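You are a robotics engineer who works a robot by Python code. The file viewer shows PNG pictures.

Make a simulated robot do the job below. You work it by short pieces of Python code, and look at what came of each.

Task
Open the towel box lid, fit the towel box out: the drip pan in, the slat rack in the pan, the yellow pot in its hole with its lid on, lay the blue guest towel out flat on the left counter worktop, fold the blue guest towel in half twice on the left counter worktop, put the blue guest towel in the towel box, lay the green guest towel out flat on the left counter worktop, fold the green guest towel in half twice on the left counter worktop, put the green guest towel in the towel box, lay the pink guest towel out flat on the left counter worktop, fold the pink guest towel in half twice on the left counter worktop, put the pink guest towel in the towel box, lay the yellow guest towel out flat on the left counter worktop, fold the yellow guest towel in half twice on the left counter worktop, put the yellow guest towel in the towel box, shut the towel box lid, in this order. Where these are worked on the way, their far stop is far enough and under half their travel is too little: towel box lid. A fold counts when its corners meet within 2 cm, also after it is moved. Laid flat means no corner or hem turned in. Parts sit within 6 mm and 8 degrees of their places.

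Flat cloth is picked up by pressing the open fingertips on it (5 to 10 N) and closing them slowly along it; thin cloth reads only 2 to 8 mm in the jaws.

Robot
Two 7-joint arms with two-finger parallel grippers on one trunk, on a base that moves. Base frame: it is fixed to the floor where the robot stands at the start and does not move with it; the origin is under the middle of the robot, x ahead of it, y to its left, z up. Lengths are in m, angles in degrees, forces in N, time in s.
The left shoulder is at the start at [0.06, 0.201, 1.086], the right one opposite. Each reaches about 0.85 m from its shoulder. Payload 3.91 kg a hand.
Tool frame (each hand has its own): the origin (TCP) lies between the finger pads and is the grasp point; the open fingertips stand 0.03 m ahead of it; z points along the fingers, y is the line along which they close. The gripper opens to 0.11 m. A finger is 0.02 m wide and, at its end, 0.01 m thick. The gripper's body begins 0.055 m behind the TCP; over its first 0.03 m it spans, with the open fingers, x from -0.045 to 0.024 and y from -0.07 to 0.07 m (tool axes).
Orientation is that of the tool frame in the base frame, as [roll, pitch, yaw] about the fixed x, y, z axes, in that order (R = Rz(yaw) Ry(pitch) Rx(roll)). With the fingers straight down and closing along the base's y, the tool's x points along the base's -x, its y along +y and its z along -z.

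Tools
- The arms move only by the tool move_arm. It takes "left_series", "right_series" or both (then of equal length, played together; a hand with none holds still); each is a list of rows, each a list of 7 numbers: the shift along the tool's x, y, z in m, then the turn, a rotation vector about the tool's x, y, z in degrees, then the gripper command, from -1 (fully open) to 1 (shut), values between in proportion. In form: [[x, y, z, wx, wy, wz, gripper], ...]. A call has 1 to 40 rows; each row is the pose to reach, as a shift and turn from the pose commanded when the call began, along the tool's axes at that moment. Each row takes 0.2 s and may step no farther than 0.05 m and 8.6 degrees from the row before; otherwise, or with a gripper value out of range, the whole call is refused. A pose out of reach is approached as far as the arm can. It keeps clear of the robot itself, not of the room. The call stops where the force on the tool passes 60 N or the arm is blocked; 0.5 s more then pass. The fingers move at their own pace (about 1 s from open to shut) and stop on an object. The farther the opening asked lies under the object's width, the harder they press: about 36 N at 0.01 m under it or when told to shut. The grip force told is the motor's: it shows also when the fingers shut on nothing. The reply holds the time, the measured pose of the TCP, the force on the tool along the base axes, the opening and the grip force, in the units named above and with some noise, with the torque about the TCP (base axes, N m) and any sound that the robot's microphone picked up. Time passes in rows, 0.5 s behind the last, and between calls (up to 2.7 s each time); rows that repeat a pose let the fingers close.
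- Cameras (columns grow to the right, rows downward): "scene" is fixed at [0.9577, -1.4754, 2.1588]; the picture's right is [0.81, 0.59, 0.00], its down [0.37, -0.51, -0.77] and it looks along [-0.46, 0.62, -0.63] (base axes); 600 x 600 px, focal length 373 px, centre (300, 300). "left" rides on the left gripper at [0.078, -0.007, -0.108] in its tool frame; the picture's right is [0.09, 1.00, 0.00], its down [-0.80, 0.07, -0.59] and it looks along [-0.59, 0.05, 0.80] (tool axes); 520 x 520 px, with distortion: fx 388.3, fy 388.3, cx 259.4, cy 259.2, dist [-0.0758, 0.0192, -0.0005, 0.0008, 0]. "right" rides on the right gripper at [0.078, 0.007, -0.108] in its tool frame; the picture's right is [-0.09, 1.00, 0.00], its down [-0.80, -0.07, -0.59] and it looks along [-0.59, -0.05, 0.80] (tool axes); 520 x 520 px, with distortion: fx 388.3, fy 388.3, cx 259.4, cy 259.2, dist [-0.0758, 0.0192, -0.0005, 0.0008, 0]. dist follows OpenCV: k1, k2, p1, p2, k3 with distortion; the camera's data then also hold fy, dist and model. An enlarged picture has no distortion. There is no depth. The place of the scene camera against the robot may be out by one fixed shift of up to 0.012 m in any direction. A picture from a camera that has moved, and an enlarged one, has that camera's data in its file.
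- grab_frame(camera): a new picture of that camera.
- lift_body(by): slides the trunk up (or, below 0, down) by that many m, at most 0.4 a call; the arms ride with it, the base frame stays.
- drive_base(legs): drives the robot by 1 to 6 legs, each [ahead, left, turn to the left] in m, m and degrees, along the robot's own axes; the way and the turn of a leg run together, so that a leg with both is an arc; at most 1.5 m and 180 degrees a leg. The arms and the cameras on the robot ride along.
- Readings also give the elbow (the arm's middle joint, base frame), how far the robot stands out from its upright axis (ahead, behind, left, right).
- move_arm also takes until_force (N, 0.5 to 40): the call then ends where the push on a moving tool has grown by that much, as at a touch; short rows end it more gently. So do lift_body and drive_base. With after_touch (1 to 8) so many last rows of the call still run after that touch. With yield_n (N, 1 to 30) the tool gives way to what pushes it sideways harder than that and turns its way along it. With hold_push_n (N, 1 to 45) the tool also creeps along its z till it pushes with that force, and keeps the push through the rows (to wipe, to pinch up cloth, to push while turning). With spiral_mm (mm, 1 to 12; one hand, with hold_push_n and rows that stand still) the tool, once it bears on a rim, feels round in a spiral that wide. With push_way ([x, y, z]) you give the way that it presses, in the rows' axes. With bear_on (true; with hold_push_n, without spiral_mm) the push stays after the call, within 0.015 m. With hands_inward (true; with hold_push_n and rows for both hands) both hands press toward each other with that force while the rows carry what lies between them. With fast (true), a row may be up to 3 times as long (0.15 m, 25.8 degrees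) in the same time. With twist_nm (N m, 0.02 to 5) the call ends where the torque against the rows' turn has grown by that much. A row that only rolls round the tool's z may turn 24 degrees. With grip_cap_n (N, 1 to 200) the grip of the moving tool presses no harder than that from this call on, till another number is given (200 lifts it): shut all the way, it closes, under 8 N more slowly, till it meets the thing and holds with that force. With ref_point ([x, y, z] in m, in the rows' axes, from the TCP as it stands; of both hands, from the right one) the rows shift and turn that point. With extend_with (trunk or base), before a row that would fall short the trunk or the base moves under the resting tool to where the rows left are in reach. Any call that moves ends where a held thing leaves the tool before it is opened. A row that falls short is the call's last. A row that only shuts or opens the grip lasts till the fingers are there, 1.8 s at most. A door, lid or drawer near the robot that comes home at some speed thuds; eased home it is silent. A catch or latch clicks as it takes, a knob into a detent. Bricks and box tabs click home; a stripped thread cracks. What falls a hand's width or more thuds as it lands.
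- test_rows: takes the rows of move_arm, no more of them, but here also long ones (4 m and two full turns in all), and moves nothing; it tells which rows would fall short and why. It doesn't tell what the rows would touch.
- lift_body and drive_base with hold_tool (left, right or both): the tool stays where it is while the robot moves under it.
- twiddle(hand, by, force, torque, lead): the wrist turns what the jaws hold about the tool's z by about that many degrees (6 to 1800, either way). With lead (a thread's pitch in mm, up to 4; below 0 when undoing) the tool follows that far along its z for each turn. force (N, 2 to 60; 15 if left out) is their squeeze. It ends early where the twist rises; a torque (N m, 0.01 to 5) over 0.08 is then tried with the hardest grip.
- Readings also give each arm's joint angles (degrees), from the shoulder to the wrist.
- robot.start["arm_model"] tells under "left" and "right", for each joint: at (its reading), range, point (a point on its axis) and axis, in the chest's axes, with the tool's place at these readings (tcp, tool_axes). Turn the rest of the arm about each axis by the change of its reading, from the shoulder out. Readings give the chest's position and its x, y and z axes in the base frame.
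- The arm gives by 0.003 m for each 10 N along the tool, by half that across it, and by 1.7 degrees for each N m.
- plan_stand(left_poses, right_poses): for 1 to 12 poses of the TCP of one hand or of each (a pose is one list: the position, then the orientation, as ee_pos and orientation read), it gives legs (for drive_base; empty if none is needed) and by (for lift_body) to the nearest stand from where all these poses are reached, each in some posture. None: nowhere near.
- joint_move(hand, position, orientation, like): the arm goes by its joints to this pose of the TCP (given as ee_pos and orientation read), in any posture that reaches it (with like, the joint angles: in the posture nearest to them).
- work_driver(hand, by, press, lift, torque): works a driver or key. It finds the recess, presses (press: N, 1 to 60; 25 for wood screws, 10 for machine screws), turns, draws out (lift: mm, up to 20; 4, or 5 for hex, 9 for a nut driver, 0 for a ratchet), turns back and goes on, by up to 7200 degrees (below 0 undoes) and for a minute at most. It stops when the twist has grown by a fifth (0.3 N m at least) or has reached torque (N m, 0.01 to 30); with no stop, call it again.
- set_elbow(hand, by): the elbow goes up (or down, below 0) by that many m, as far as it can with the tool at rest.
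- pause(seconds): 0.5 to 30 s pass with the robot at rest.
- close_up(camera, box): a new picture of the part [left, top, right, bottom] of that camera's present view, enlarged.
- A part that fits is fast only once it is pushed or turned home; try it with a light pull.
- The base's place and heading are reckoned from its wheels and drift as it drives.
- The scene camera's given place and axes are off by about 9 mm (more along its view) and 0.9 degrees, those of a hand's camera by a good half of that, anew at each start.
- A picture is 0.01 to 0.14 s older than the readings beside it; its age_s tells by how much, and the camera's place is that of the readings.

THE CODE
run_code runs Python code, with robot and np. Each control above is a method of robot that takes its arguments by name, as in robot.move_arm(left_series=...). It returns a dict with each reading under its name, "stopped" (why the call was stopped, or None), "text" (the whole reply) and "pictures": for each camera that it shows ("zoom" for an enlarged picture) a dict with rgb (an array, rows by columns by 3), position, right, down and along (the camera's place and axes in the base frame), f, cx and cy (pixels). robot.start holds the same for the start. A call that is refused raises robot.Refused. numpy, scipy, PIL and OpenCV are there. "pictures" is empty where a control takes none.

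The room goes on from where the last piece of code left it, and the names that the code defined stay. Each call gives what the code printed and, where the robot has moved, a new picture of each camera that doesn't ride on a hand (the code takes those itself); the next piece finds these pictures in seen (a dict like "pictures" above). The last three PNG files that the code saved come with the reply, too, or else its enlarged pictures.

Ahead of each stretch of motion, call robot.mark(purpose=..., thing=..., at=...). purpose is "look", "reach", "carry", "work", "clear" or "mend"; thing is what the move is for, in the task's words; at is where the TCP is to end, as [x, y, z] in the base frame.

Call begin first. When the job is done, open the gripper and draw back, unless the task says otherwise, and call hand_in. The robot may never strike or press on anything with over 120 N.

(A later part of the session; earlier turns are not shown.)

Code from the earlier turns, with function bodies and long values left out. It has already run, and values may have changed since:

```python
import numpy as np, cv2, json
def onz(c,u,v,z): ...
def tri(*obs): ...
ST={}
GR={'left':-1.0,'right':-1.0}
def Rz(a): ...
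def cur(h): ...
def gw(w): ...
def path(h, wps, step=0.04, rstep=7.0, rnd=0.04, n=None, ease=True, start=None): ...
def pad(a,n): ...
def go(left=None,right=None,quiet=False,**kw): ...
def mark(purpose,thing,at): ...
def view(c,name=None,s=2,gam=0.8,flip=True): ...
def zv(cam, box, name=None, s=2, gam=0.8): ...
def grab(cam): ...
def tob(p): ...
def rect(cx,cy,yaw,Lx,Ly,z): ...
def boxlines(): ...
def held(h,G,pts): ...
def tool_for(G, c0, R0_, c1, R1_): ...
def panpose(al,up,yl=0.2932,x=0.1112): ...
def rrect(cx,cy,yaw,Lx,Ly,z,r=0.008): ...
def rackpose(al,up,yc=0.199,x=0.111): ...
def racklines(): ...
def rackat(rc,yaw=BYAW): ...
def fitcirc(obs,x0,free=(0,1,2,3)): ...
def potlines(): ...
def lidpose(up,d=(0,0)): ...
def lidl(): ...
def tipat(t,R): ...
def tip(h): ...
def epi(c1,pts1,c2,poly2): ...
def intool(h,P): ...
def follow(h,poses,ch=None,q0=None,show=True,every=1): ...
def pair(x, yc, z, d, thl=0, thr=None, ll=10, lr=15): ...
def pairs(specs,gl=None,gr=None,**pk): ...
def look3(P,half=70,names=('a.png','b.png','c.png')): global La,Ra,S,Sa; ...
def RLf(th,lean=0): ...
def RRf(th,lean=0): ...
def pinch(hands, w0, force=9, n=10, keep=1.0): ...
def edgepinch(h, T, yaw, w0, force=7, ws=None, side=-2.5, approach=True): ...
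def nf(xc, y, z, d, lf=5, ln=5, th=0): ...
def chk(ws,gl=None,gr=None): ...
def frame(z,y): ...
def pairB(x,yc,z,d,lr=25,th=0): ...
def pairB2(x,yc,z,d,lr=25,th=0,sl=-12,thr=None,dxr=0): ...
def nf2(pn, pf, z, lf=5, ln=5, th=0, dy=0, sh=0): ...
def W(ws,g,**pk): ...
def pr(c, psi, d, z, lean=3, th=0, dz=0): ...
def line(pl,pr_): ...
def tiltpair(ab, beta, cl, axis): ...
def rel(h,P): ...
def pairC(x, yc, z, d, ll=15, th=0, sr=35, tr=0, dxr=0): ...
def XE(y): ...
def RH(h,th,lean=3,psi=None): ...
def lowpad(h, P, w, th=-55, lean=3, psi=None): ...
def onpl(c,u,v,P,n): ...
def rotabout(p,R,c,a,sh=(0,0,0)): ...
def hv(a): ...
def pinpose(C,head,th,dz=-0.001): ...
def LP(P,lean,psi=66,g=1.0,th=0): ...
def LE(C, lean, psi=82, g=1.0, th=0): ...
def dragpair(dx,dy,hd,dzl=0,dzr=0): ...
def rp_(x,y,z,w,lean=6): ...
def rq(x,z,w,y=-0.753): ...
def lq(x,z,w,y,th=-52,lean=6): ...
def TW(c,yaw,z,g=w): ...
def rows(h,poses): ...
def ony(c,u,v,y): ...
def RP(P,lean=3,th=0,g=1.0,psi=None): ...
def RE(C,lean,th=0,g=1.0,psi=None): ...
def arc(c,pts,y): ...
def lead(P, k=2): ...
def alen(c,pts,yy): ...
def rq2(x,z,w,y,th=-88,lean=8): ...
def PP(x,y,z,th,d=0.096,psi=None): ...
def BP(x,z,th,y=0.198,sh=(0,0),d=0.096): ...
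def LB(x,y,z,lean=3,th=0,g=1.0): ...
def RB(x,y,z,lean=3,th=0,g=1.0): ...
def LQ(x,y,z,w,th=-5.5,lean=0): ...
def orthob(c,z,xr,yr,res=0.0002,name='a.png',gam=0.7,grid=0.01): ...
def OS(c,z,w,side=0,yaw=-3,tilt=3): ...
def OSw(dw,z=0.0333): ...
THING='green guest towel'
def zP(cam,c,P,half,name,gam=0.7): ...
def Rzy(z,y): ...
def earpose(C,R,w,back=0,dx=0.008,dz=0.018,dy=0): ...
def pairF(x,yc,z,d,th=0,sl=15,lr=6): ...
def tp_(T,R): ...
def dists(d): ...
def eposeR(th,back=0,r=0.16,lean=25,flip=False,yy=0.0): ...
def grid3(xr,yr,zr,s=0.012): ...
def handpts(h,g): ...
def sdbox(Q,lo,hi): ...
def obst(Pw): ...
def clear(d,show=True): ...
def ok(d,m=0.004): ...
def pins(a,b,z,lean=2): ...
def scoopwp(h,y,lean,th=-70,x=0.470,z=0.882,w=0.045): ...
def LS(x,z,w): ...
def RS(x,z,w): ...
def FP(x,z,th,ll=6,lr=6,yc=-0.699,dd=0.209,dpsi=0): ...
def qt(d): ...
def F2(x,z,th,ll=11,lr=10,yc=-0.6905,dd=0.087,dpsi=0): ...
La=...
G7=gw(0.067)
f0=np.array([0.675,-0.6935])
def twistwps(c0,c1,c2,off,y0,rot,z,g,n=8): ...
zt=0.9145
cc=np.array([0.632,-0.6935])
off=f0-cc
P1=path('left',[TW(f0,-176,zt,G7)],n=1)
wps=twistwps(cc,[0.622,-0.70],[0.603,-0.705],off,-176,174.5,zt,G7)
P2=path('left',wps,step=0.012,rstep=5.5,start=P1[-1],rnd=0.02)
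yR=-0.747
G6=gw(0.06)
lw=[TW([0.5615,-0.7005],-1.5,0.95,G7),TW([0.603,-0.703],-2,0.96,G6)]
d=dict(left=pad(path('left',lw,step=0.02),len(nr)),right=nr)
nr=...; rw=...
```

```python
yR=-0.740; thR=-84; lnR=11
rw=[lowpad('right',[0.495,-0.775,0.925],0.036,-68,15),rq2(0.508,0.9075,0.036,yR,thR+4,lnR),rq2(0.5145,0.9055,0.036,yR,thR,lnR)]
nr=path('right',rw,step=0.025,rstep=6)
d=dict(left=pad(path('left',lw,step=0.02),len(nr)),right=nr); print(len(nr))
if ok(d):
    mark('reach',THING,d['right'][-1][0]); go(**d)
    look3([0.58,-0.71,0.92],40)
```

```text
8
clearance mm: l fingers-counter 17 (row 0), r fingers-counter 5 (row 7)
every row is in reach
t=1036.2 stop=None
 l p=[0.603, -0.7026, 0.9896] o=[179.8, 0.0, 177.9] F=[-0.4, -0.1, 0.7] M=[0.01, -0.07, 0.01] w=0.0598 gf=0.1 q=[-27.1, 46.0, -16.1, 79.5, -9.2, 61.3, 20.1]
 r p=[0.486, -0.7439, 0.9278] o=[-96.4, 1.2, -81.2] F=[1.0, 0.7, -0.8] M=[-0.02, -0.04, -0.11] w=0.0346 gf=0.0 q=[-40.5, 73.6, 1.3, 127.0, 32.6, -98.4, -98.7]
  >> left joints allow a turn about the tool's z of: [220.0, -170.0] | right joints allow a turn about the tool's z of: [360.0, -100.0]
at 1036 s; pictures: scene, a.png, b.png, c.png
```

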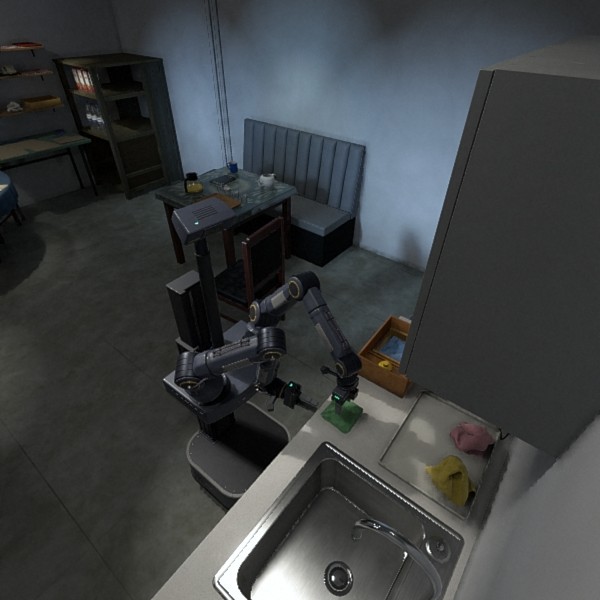

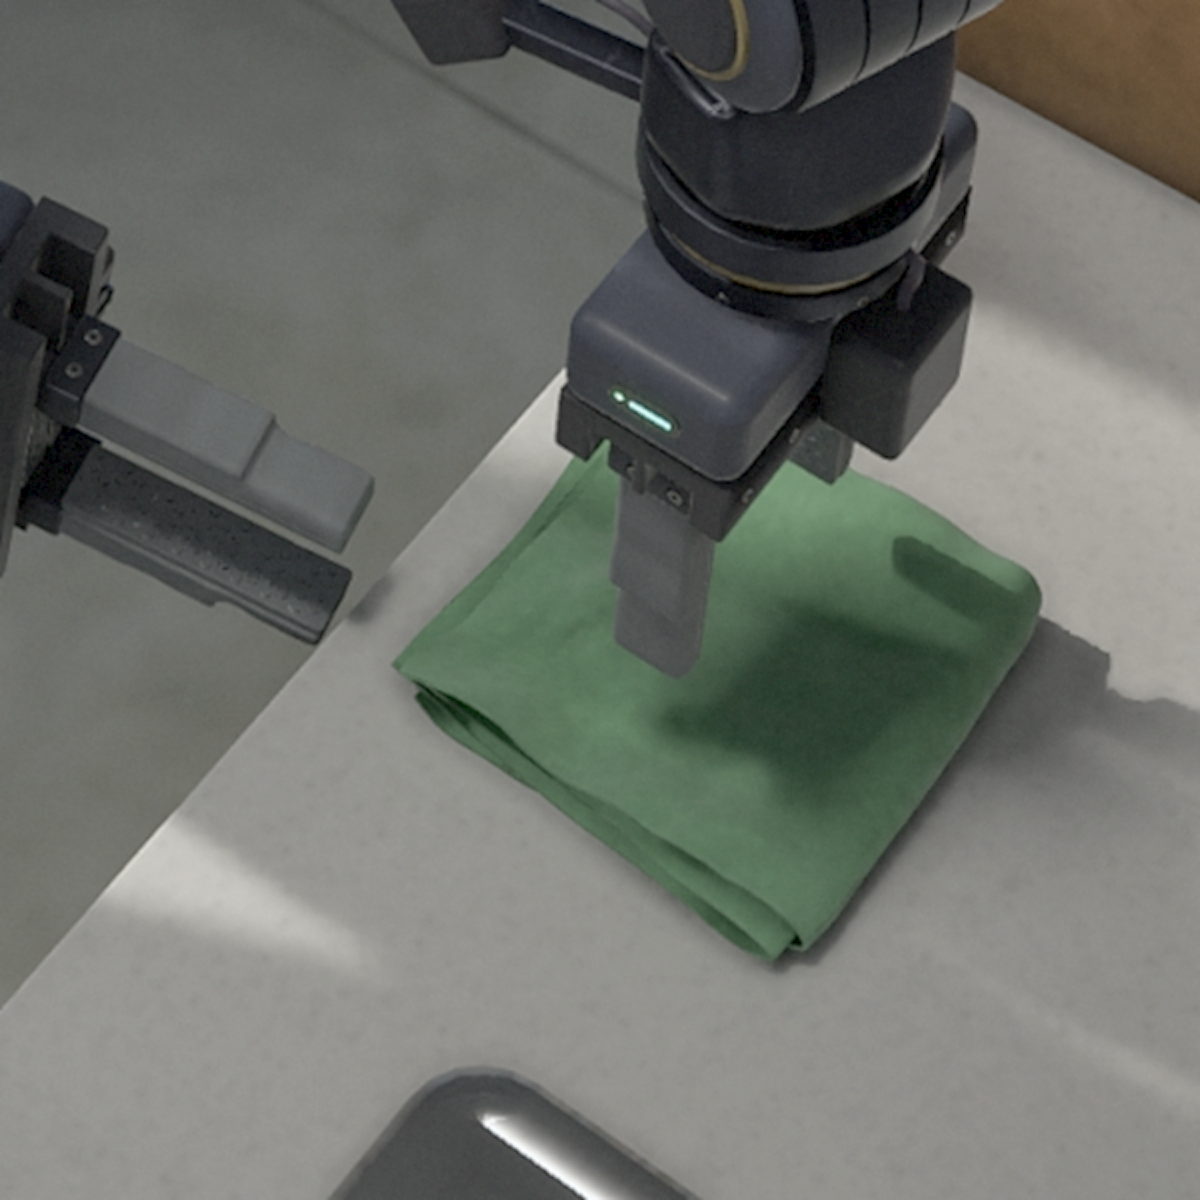

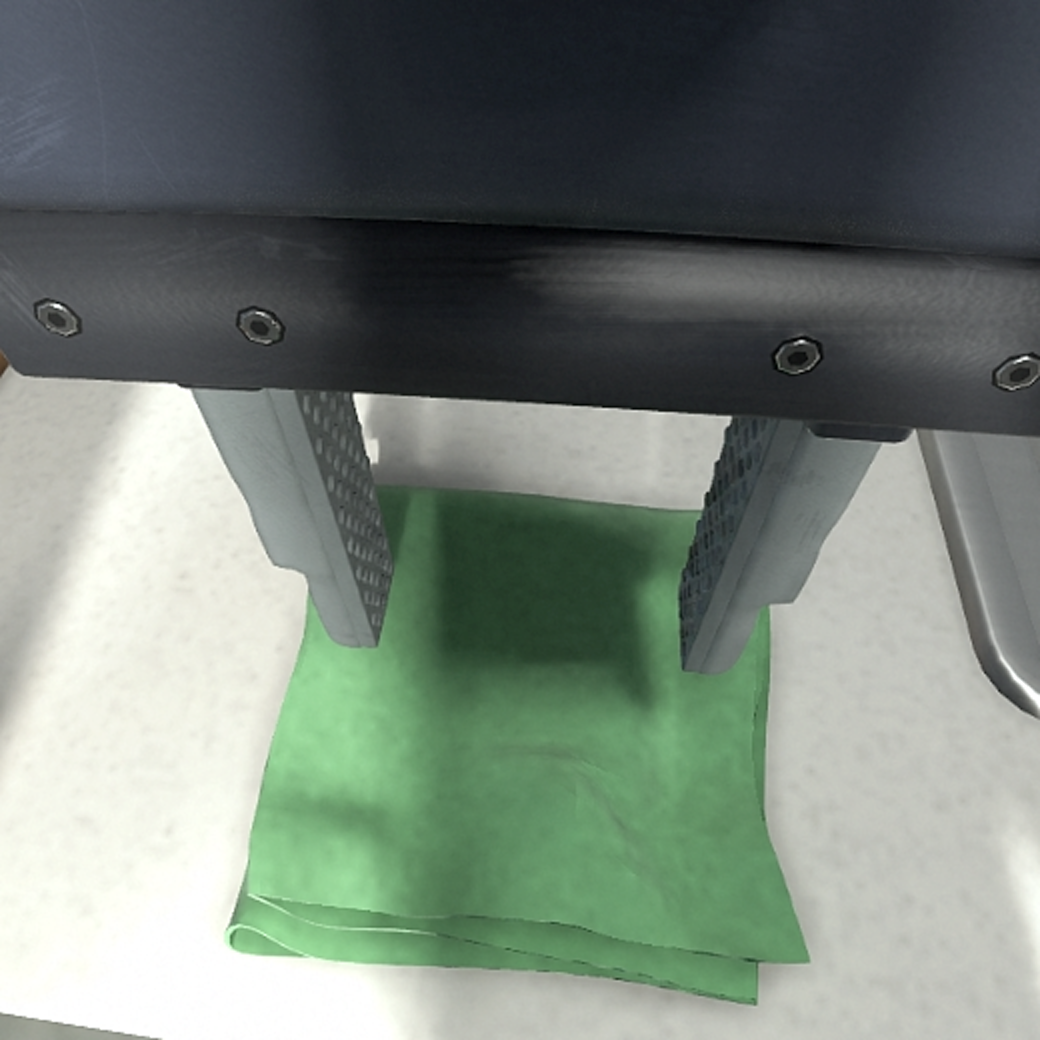

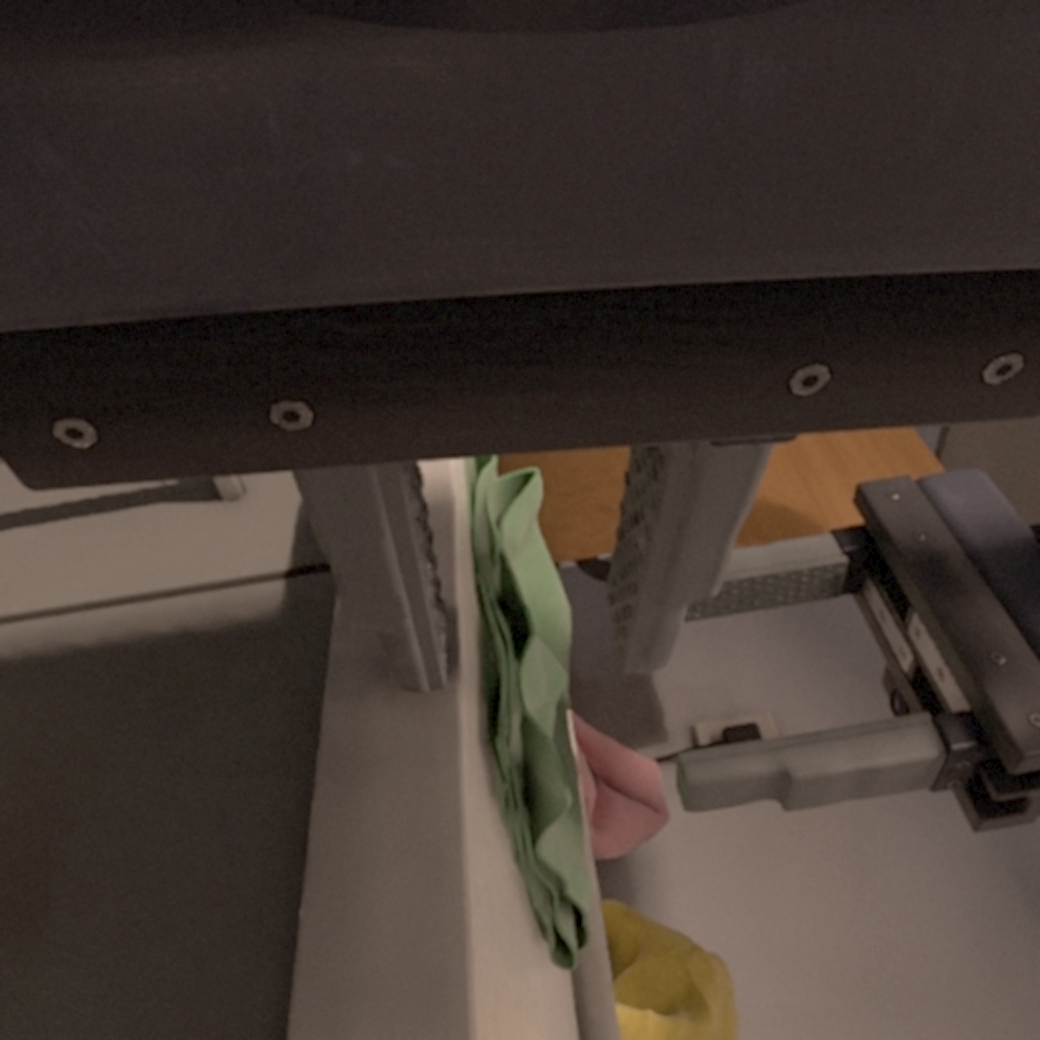

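```python
Rk=zv('right',(420,620,620,820),'a.png',2,0.6)
Lk=zv('left',(680,880,840,1040),'b.png',2,0.9)
Rf=zv('right',(420,440,620,640),'c.png',2,0.6)
```

```text
at 1036 s; pictures: a.png, b.png, c.png
```

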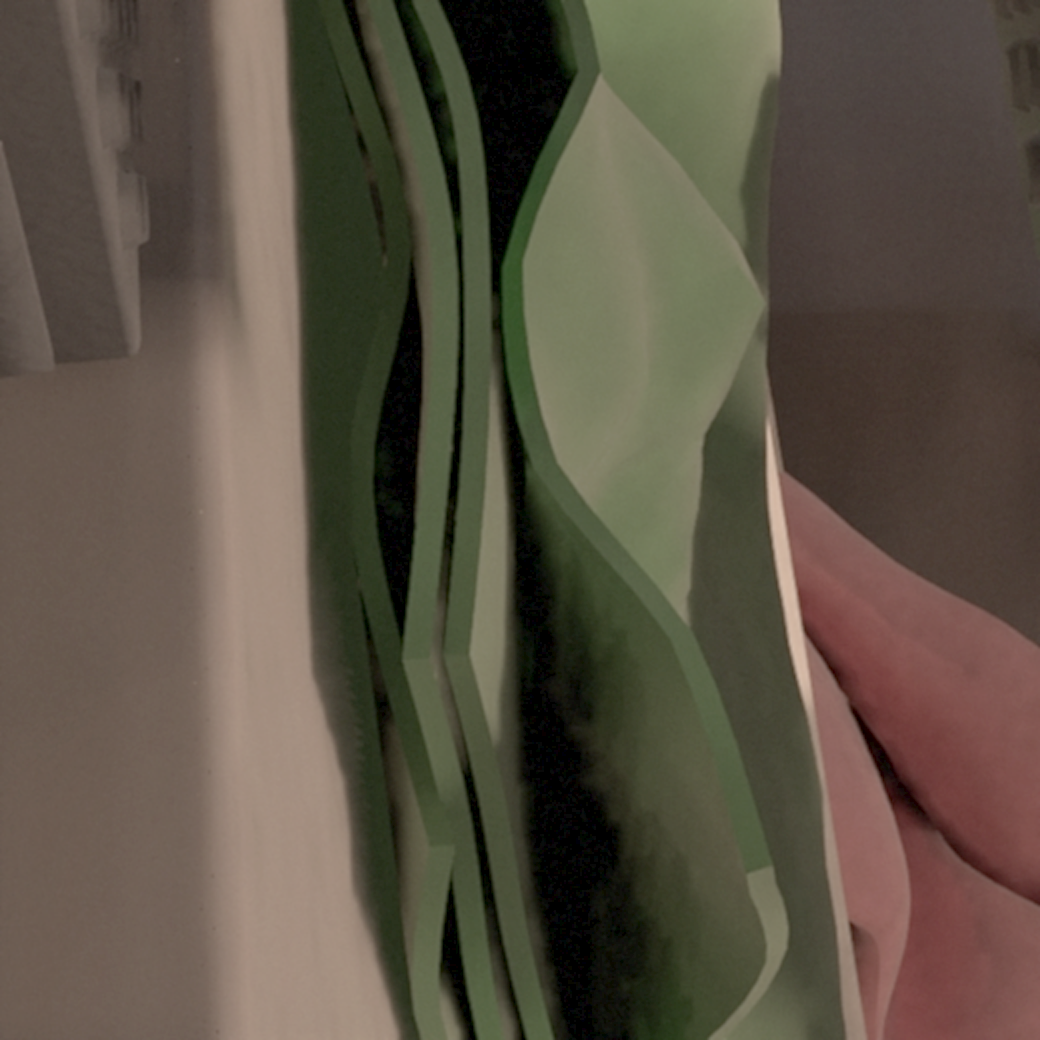

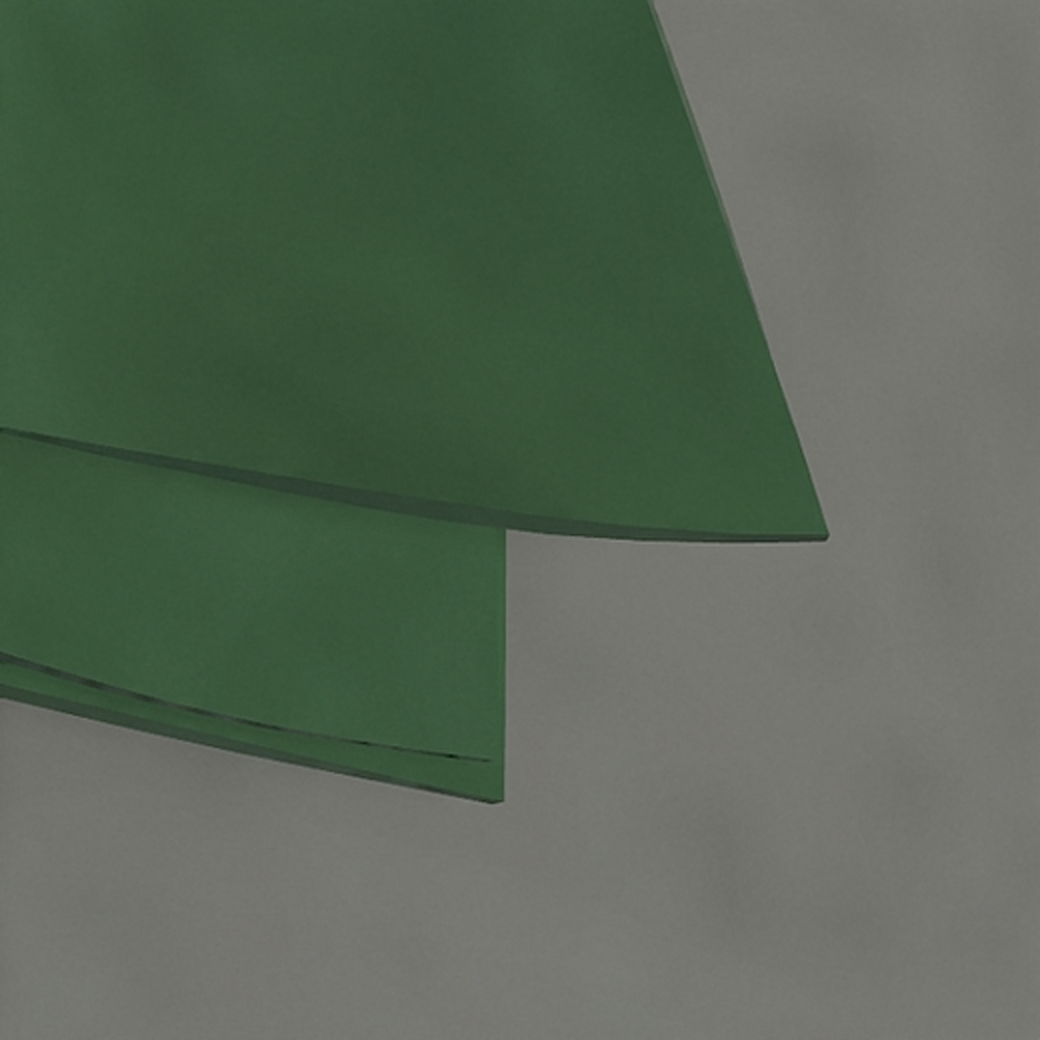

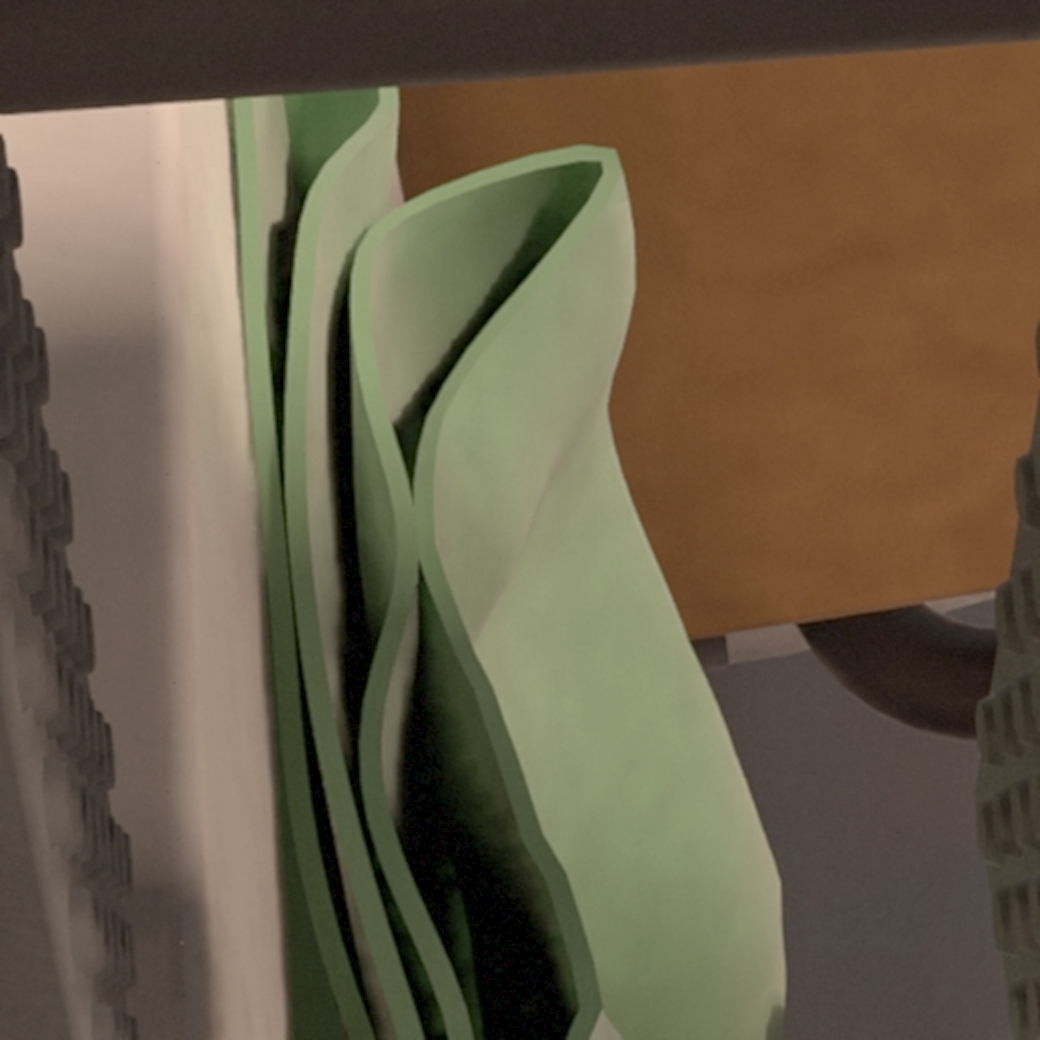

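```python
A=tri((Rk,760,872),(Lk,828,538)); B=tri((Rk,457,655),(Lk,503,762)); C=tri((Rk,417,658),(Lk,502,801))
print(A,B,C)
for yy in (-0.751,-0.754): print(ony(Rk,440,847,yy))
Dg=ony(Rk,440,847,-0.7525)
for n,a in (('A',A[0]),('B',B[0]),('C',C[0])): print(n,'-D',np.linalg.norm(a-Dg).round(4))
print('A-C',np.linalg.norm(A[0]-C[0]))
print('Ftop',tri((Rf,612,152),(La,248,894)),'Fbot',onz(La,228,938,0.914))
```

```text
(array([ 0.5444, -0.7593,  0.9278]), [0.0015, 0.0015]) (array([ 0.5384, -0.7508,  0.9163]), [0.0017, 0.0017]) (array([ 0.5375, -0.7511,  0.9147]), [0.0016, 0.0016])
[ 0.5513 -0.751   0.913 ]
[ 0.5453 -0.754   0.9137]
A -D 0.0164
B -D 0.0105
C -D 0.011
A-C 0.016929780263811447
Ftop (array([ 0.5504, -0.647 ,  0.9323]), [0.0015, 0.0015]) Fbot [ 0.5453 -0.6397  0.914 ]
at 1036 s; pictures: none, as the robot has not moved
```

```python
P1=path('left',[TW([0.603,-0.703],-2,0.921,G6)],step=0.02)
mark('reach',THING,P1[-1][0]); go(left=P1,quiet=True)
p,R=cur('left')
r=go(left=[(p-[0,0,0.003*k],R,G6) for k in range(1,4)],until_force=3,quiet=True); print(tip('left'),ST['left_contact_force'])
zt=0.9143
P2=path('left',[TW([0.603,-0.703],-2,zt,G6)],n=1)
P2+=path('left',[TW([0.555,-0.7012],-2.5,zt,G6)],step=0.006,start=P2[-1])
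if ok(dict(left=P2,right=[cur('right')+(GR['right'],)]*len(P2))):
    mark('work',THING,P2[-1][0]); go(left=P2)
    look3([0.55,-0.71,0.92],40)
```

```text
[ 0.6034 -0.7028  0.9149] [-0.4, 0.1, 1.8]
clearance mm: l fingers-counter 7 (row 0), r fingers-counter 5 (row 0), lr hand-hand 21 (row 10)
every row is in reach
t=1041.1 stop=None
 l p=[0.5548, -0.7003, 0.9444] o=[-179.9, 0.1, 177.5] F=[0.5, -0.4, 3.3] M=[-0.05, -0.06, 0.03] w=0.0598 gf=0.0 q=[-28.5, 44.2, -16.7, 93.6, -10.2, 49.3, 22.6]
  >> left joints allow a turn about the tool's z of: [230.0, -150.0]
at 1041 s; pictures: scene, a.png, b.png, c.png
```

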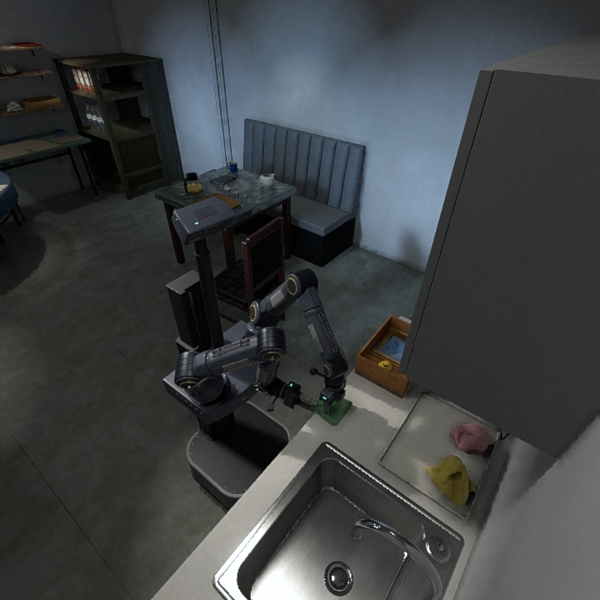

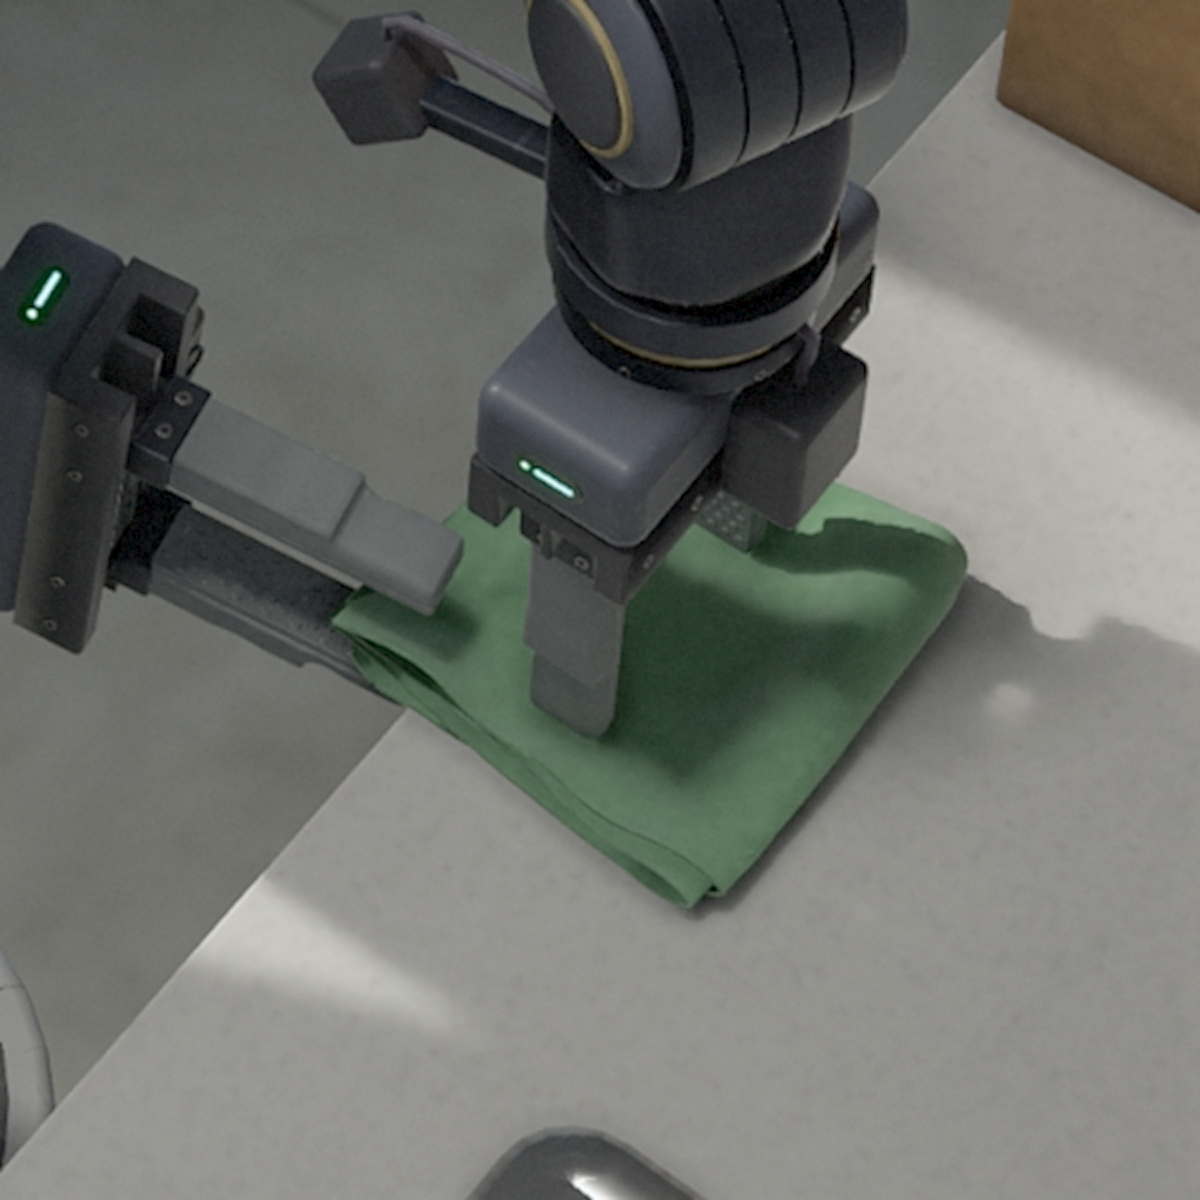

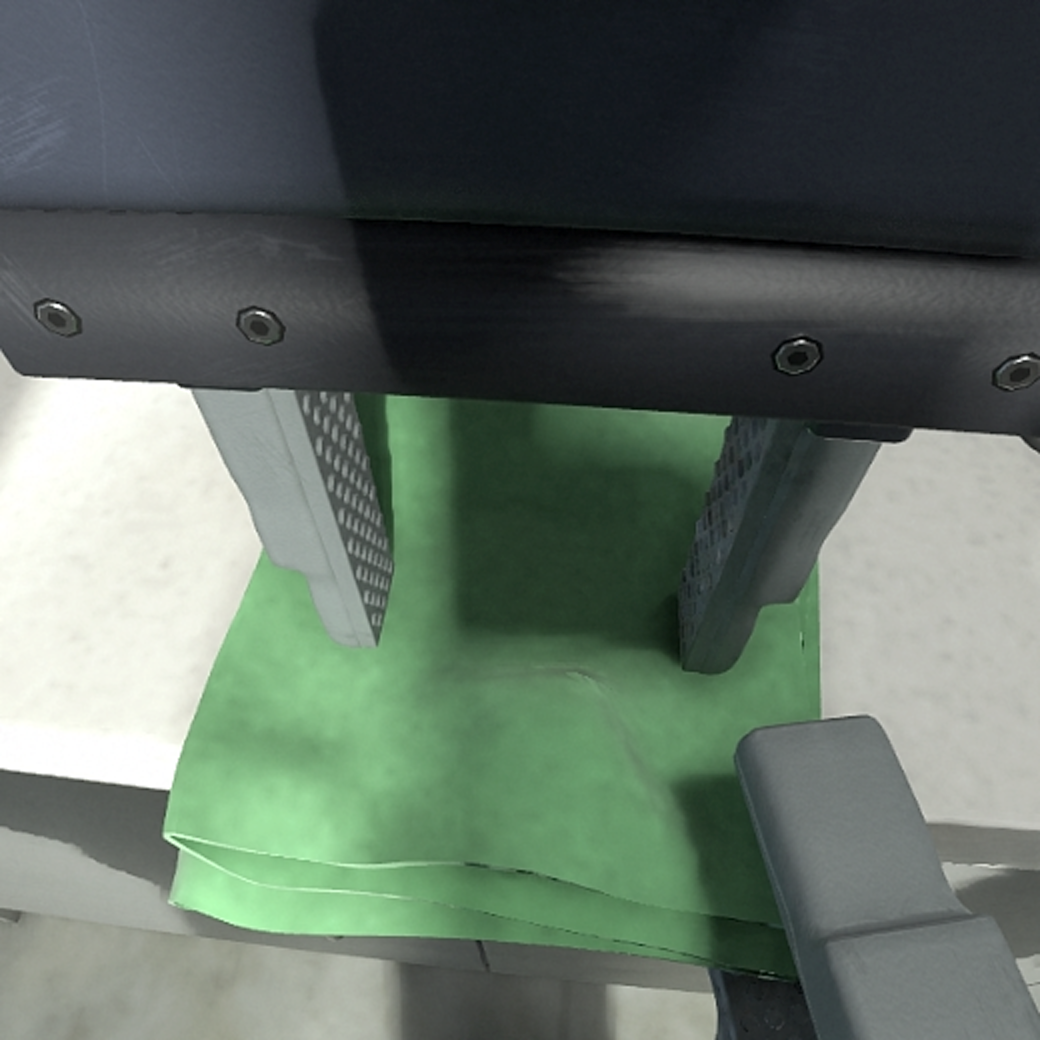

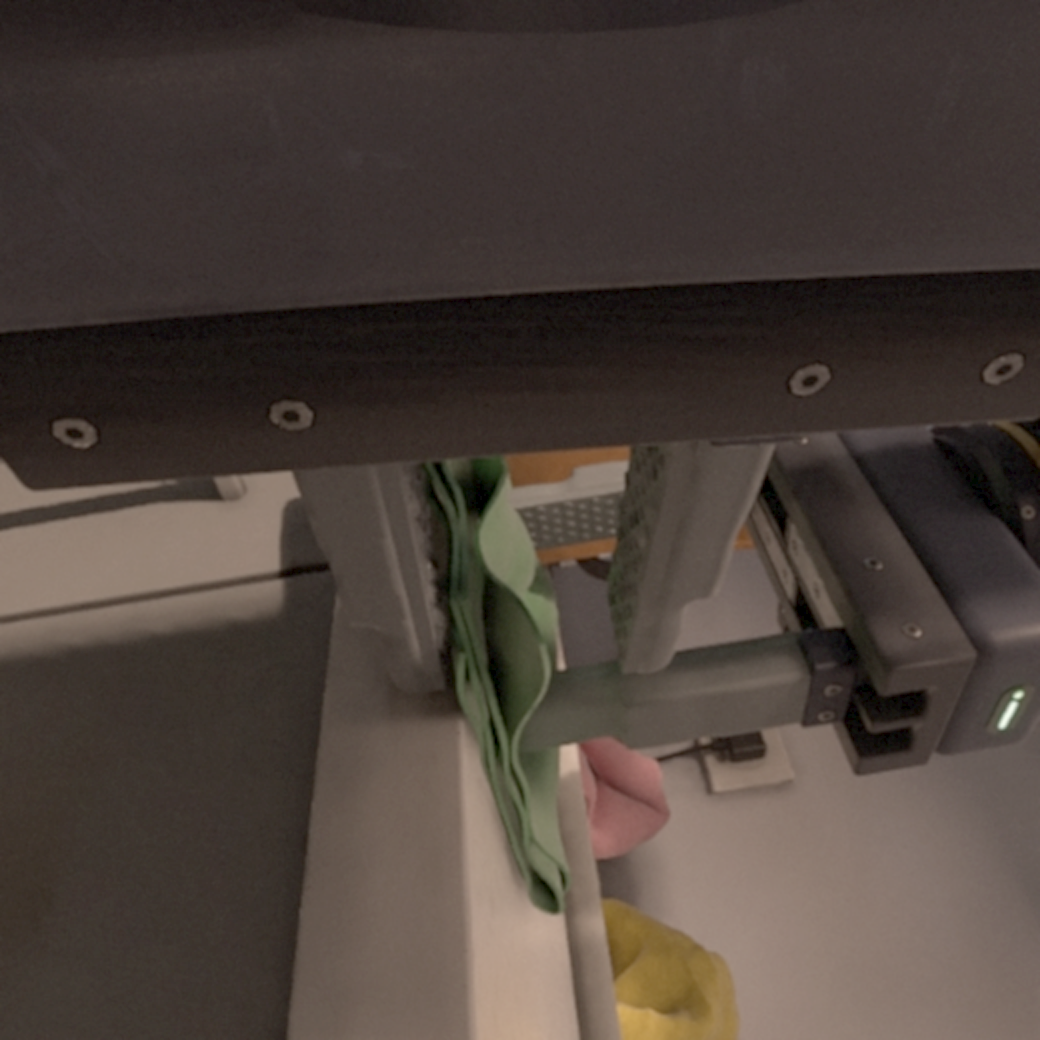

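```python
print('Fb',onz(La,170,905,0.905),onz(La,170,905,0.90),'Ft',onz(La,165,835,0.93))
P1=lead(path('right',[rq2(0.5145,0.9062,0.012,yR,thR,lnR)],n=5,ease=False),2)
pc=rq2(0.5155,0.9105,0.004,yR,thR,lnR)
P2=[(p,R,1.0) for p,R,g in path('right',[(pc[0],pc[1],1.0)],n=3,start=P1[-1])]
mark('reach',THING,pc[0]); go(right=P1,quiet=True)
Rk1=zv('right',(400,500,680,780),'a.png',2,0.6)
go(right=P2+[P2[-1]])
Rk2=zv('right',(400,500,680,780),'b.png',2,0.6)
La=view(grab('left'),'c.png',2,0.9)
```

```text
Fb [ 0.498  -0.6379  0.905 ] [ 0.4987 -0.6358  0.9   ] Ft [ 0.5043 -0.6447  0.93  ]
t=1044.3 stop=None
 r p=[0.4849, -0.7439, 0.9171] o=[-96.5, 1.3, -81.2] F=[1.8, 0.8, -0.9] M=[-0.01, -0.06, -0.13] w=0.0043 gf=36.0 q=[-40.3, 75.8, 0.9, 126.1, 32.3, -99.2, -97.7]
  >> right joints allow a turn about the tool's z of: [360.0, -90.0]
at 1044 s; pictures: scene, a.png, b.png, c.png
```

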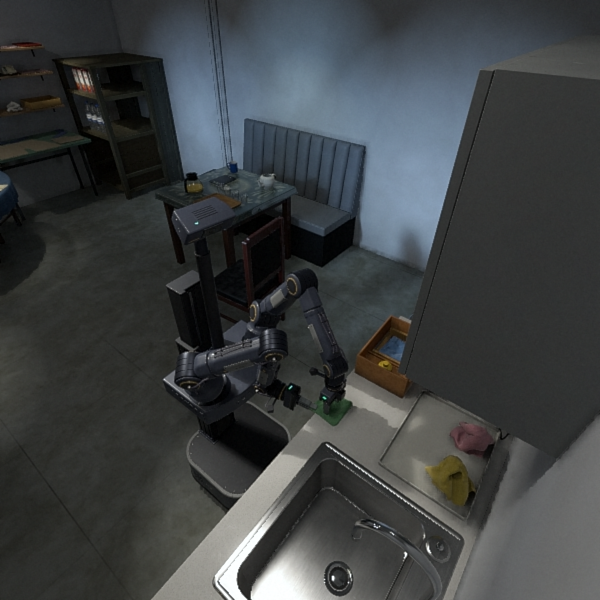

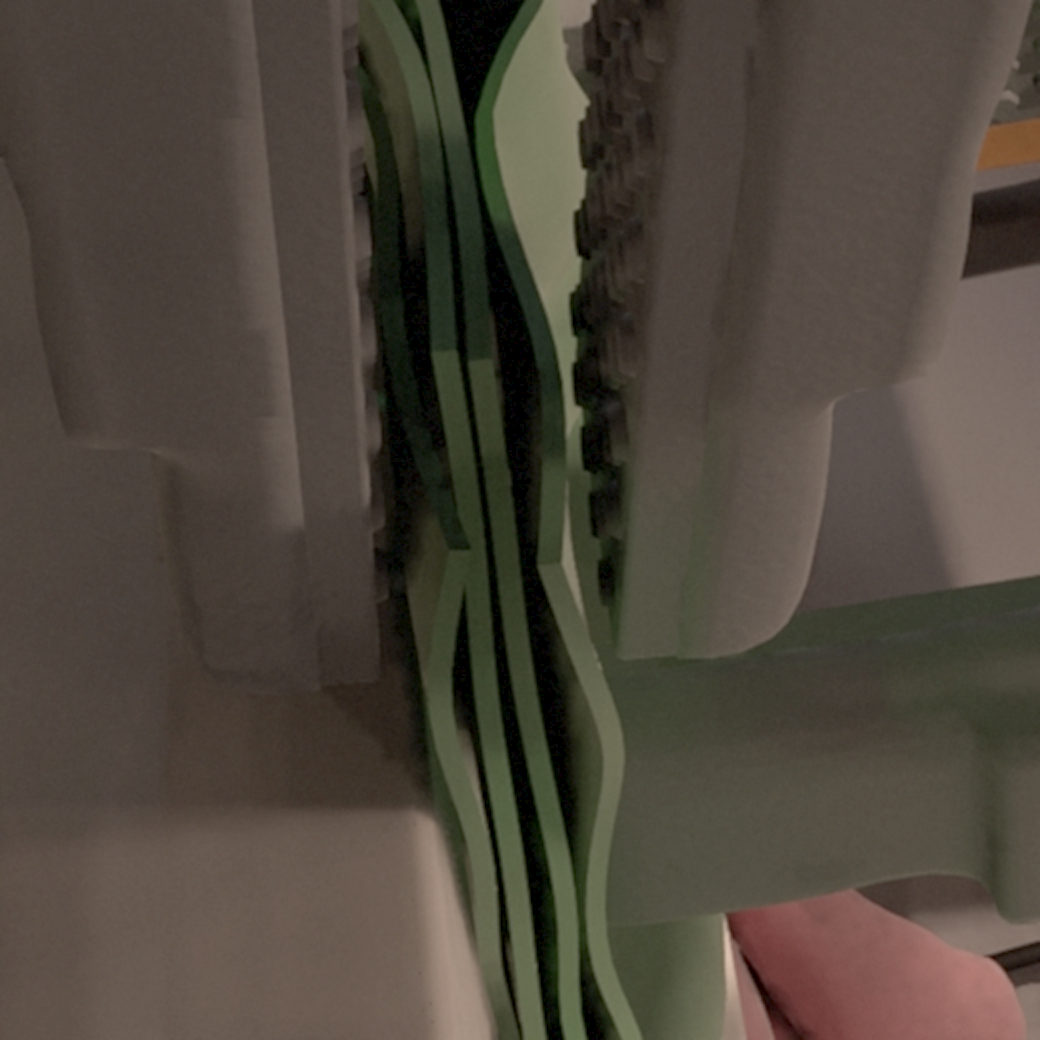

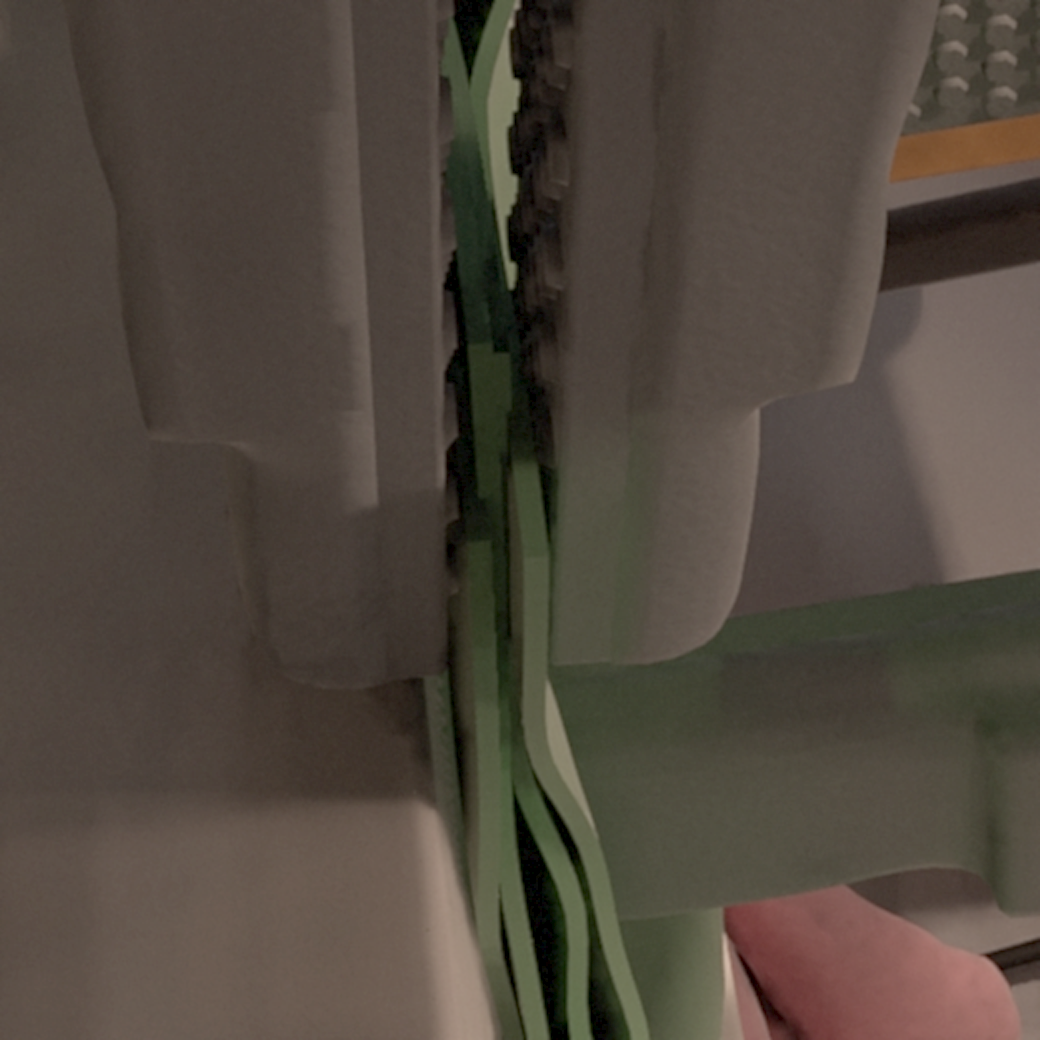

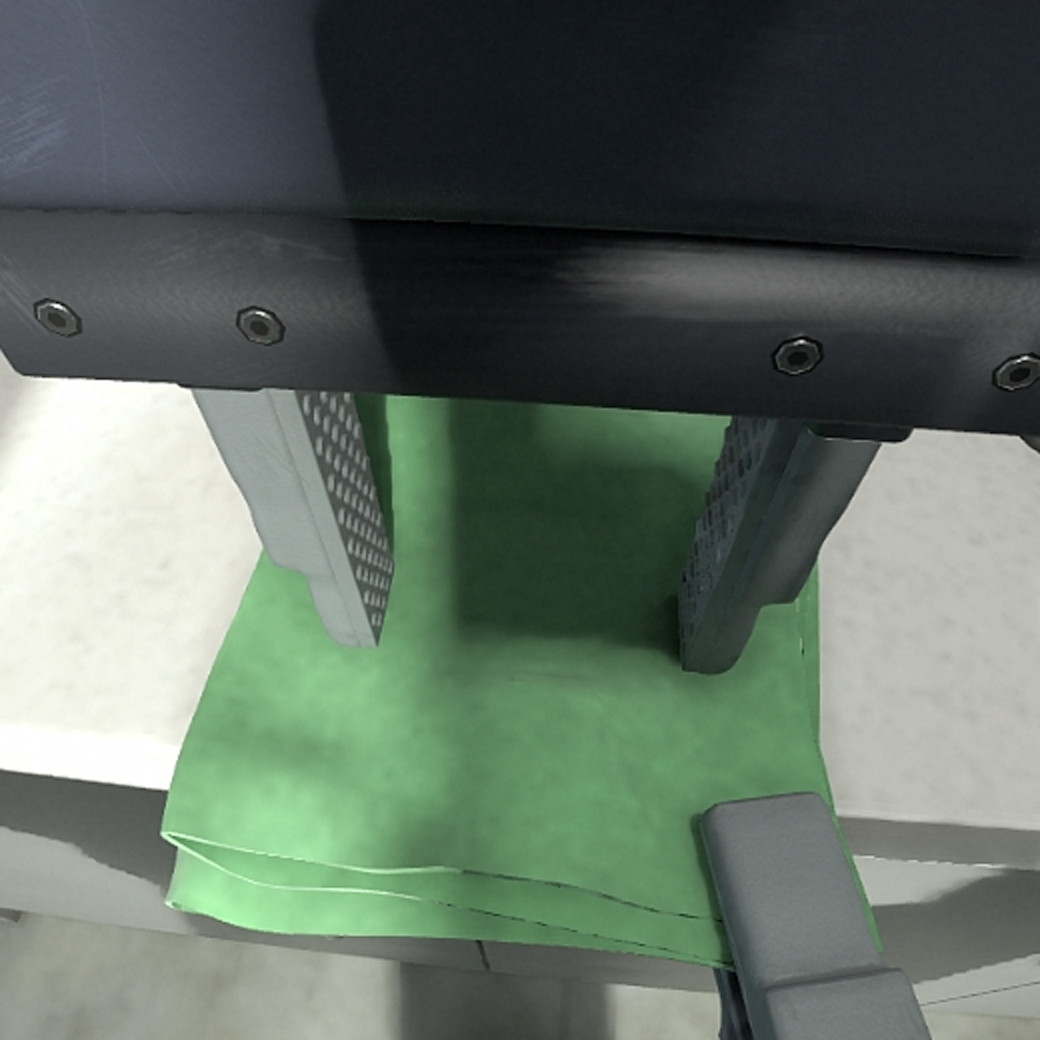

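```python
yL=-0.652
p0,R0=cur('left')
lw=[(p0+[0,0.002,0.035],R0,G6),TW([0.545,-0.665],-45,0.975,G6),lowpad('left',[0.51,-0.635,0.965],0.06,-25,12),lowpad('left',[0.474,-0.635,0.925],0.06,-52,17),lowpad('left',[0.468,-0.645,0.893],0.06,-67,18),lowpad('left',[0.476,yL,0.882],0.06,-72,16)]
PL=path('left',lw,rstep=8)
PLx=PL+path('left',[lowpad('left',[0.516,yL,0.882],0.06,-72,15),lowpad('left',[0.517,yL,0.909],0.014,-72,15)],start=PL[-1])
print(len(PL))
if ok(dict(left=PLx,right=[cur('right')+(1.0,)]*len(PLx))):
    mark('reach',THING,PL[-1][0]); go(left=PL)
    print(ST['left_elbow'],ST['right_elbow'])
    look3([0.53,-0.69,0.915],40)
```

```text
21
clearance mm: l fingers-counter 5 (row 23), r fingers-counter 5 (row 0)
every row is in reach
t=1049.5 stop=None
 l p=[0.4581, -0.6423, 0.9185] o=[107.3, 5.2, 72.3] F=[-0.1, 0.6, 0.7] M=[0.02, 0.08, -0.07] w=0.0598 gf=0.1 q=[-20.7, 67.2, -30.1, 148.8, -12.0, -103.8, -83.0]
  >> left joints allow a turn about the tool's z of: [20.0, -350.0]
[0.42, -0.639, 1.247] [0.372, -0.811, 1.238]
at 1050 s; pictures: scene, a.png, b.png, c.png
```

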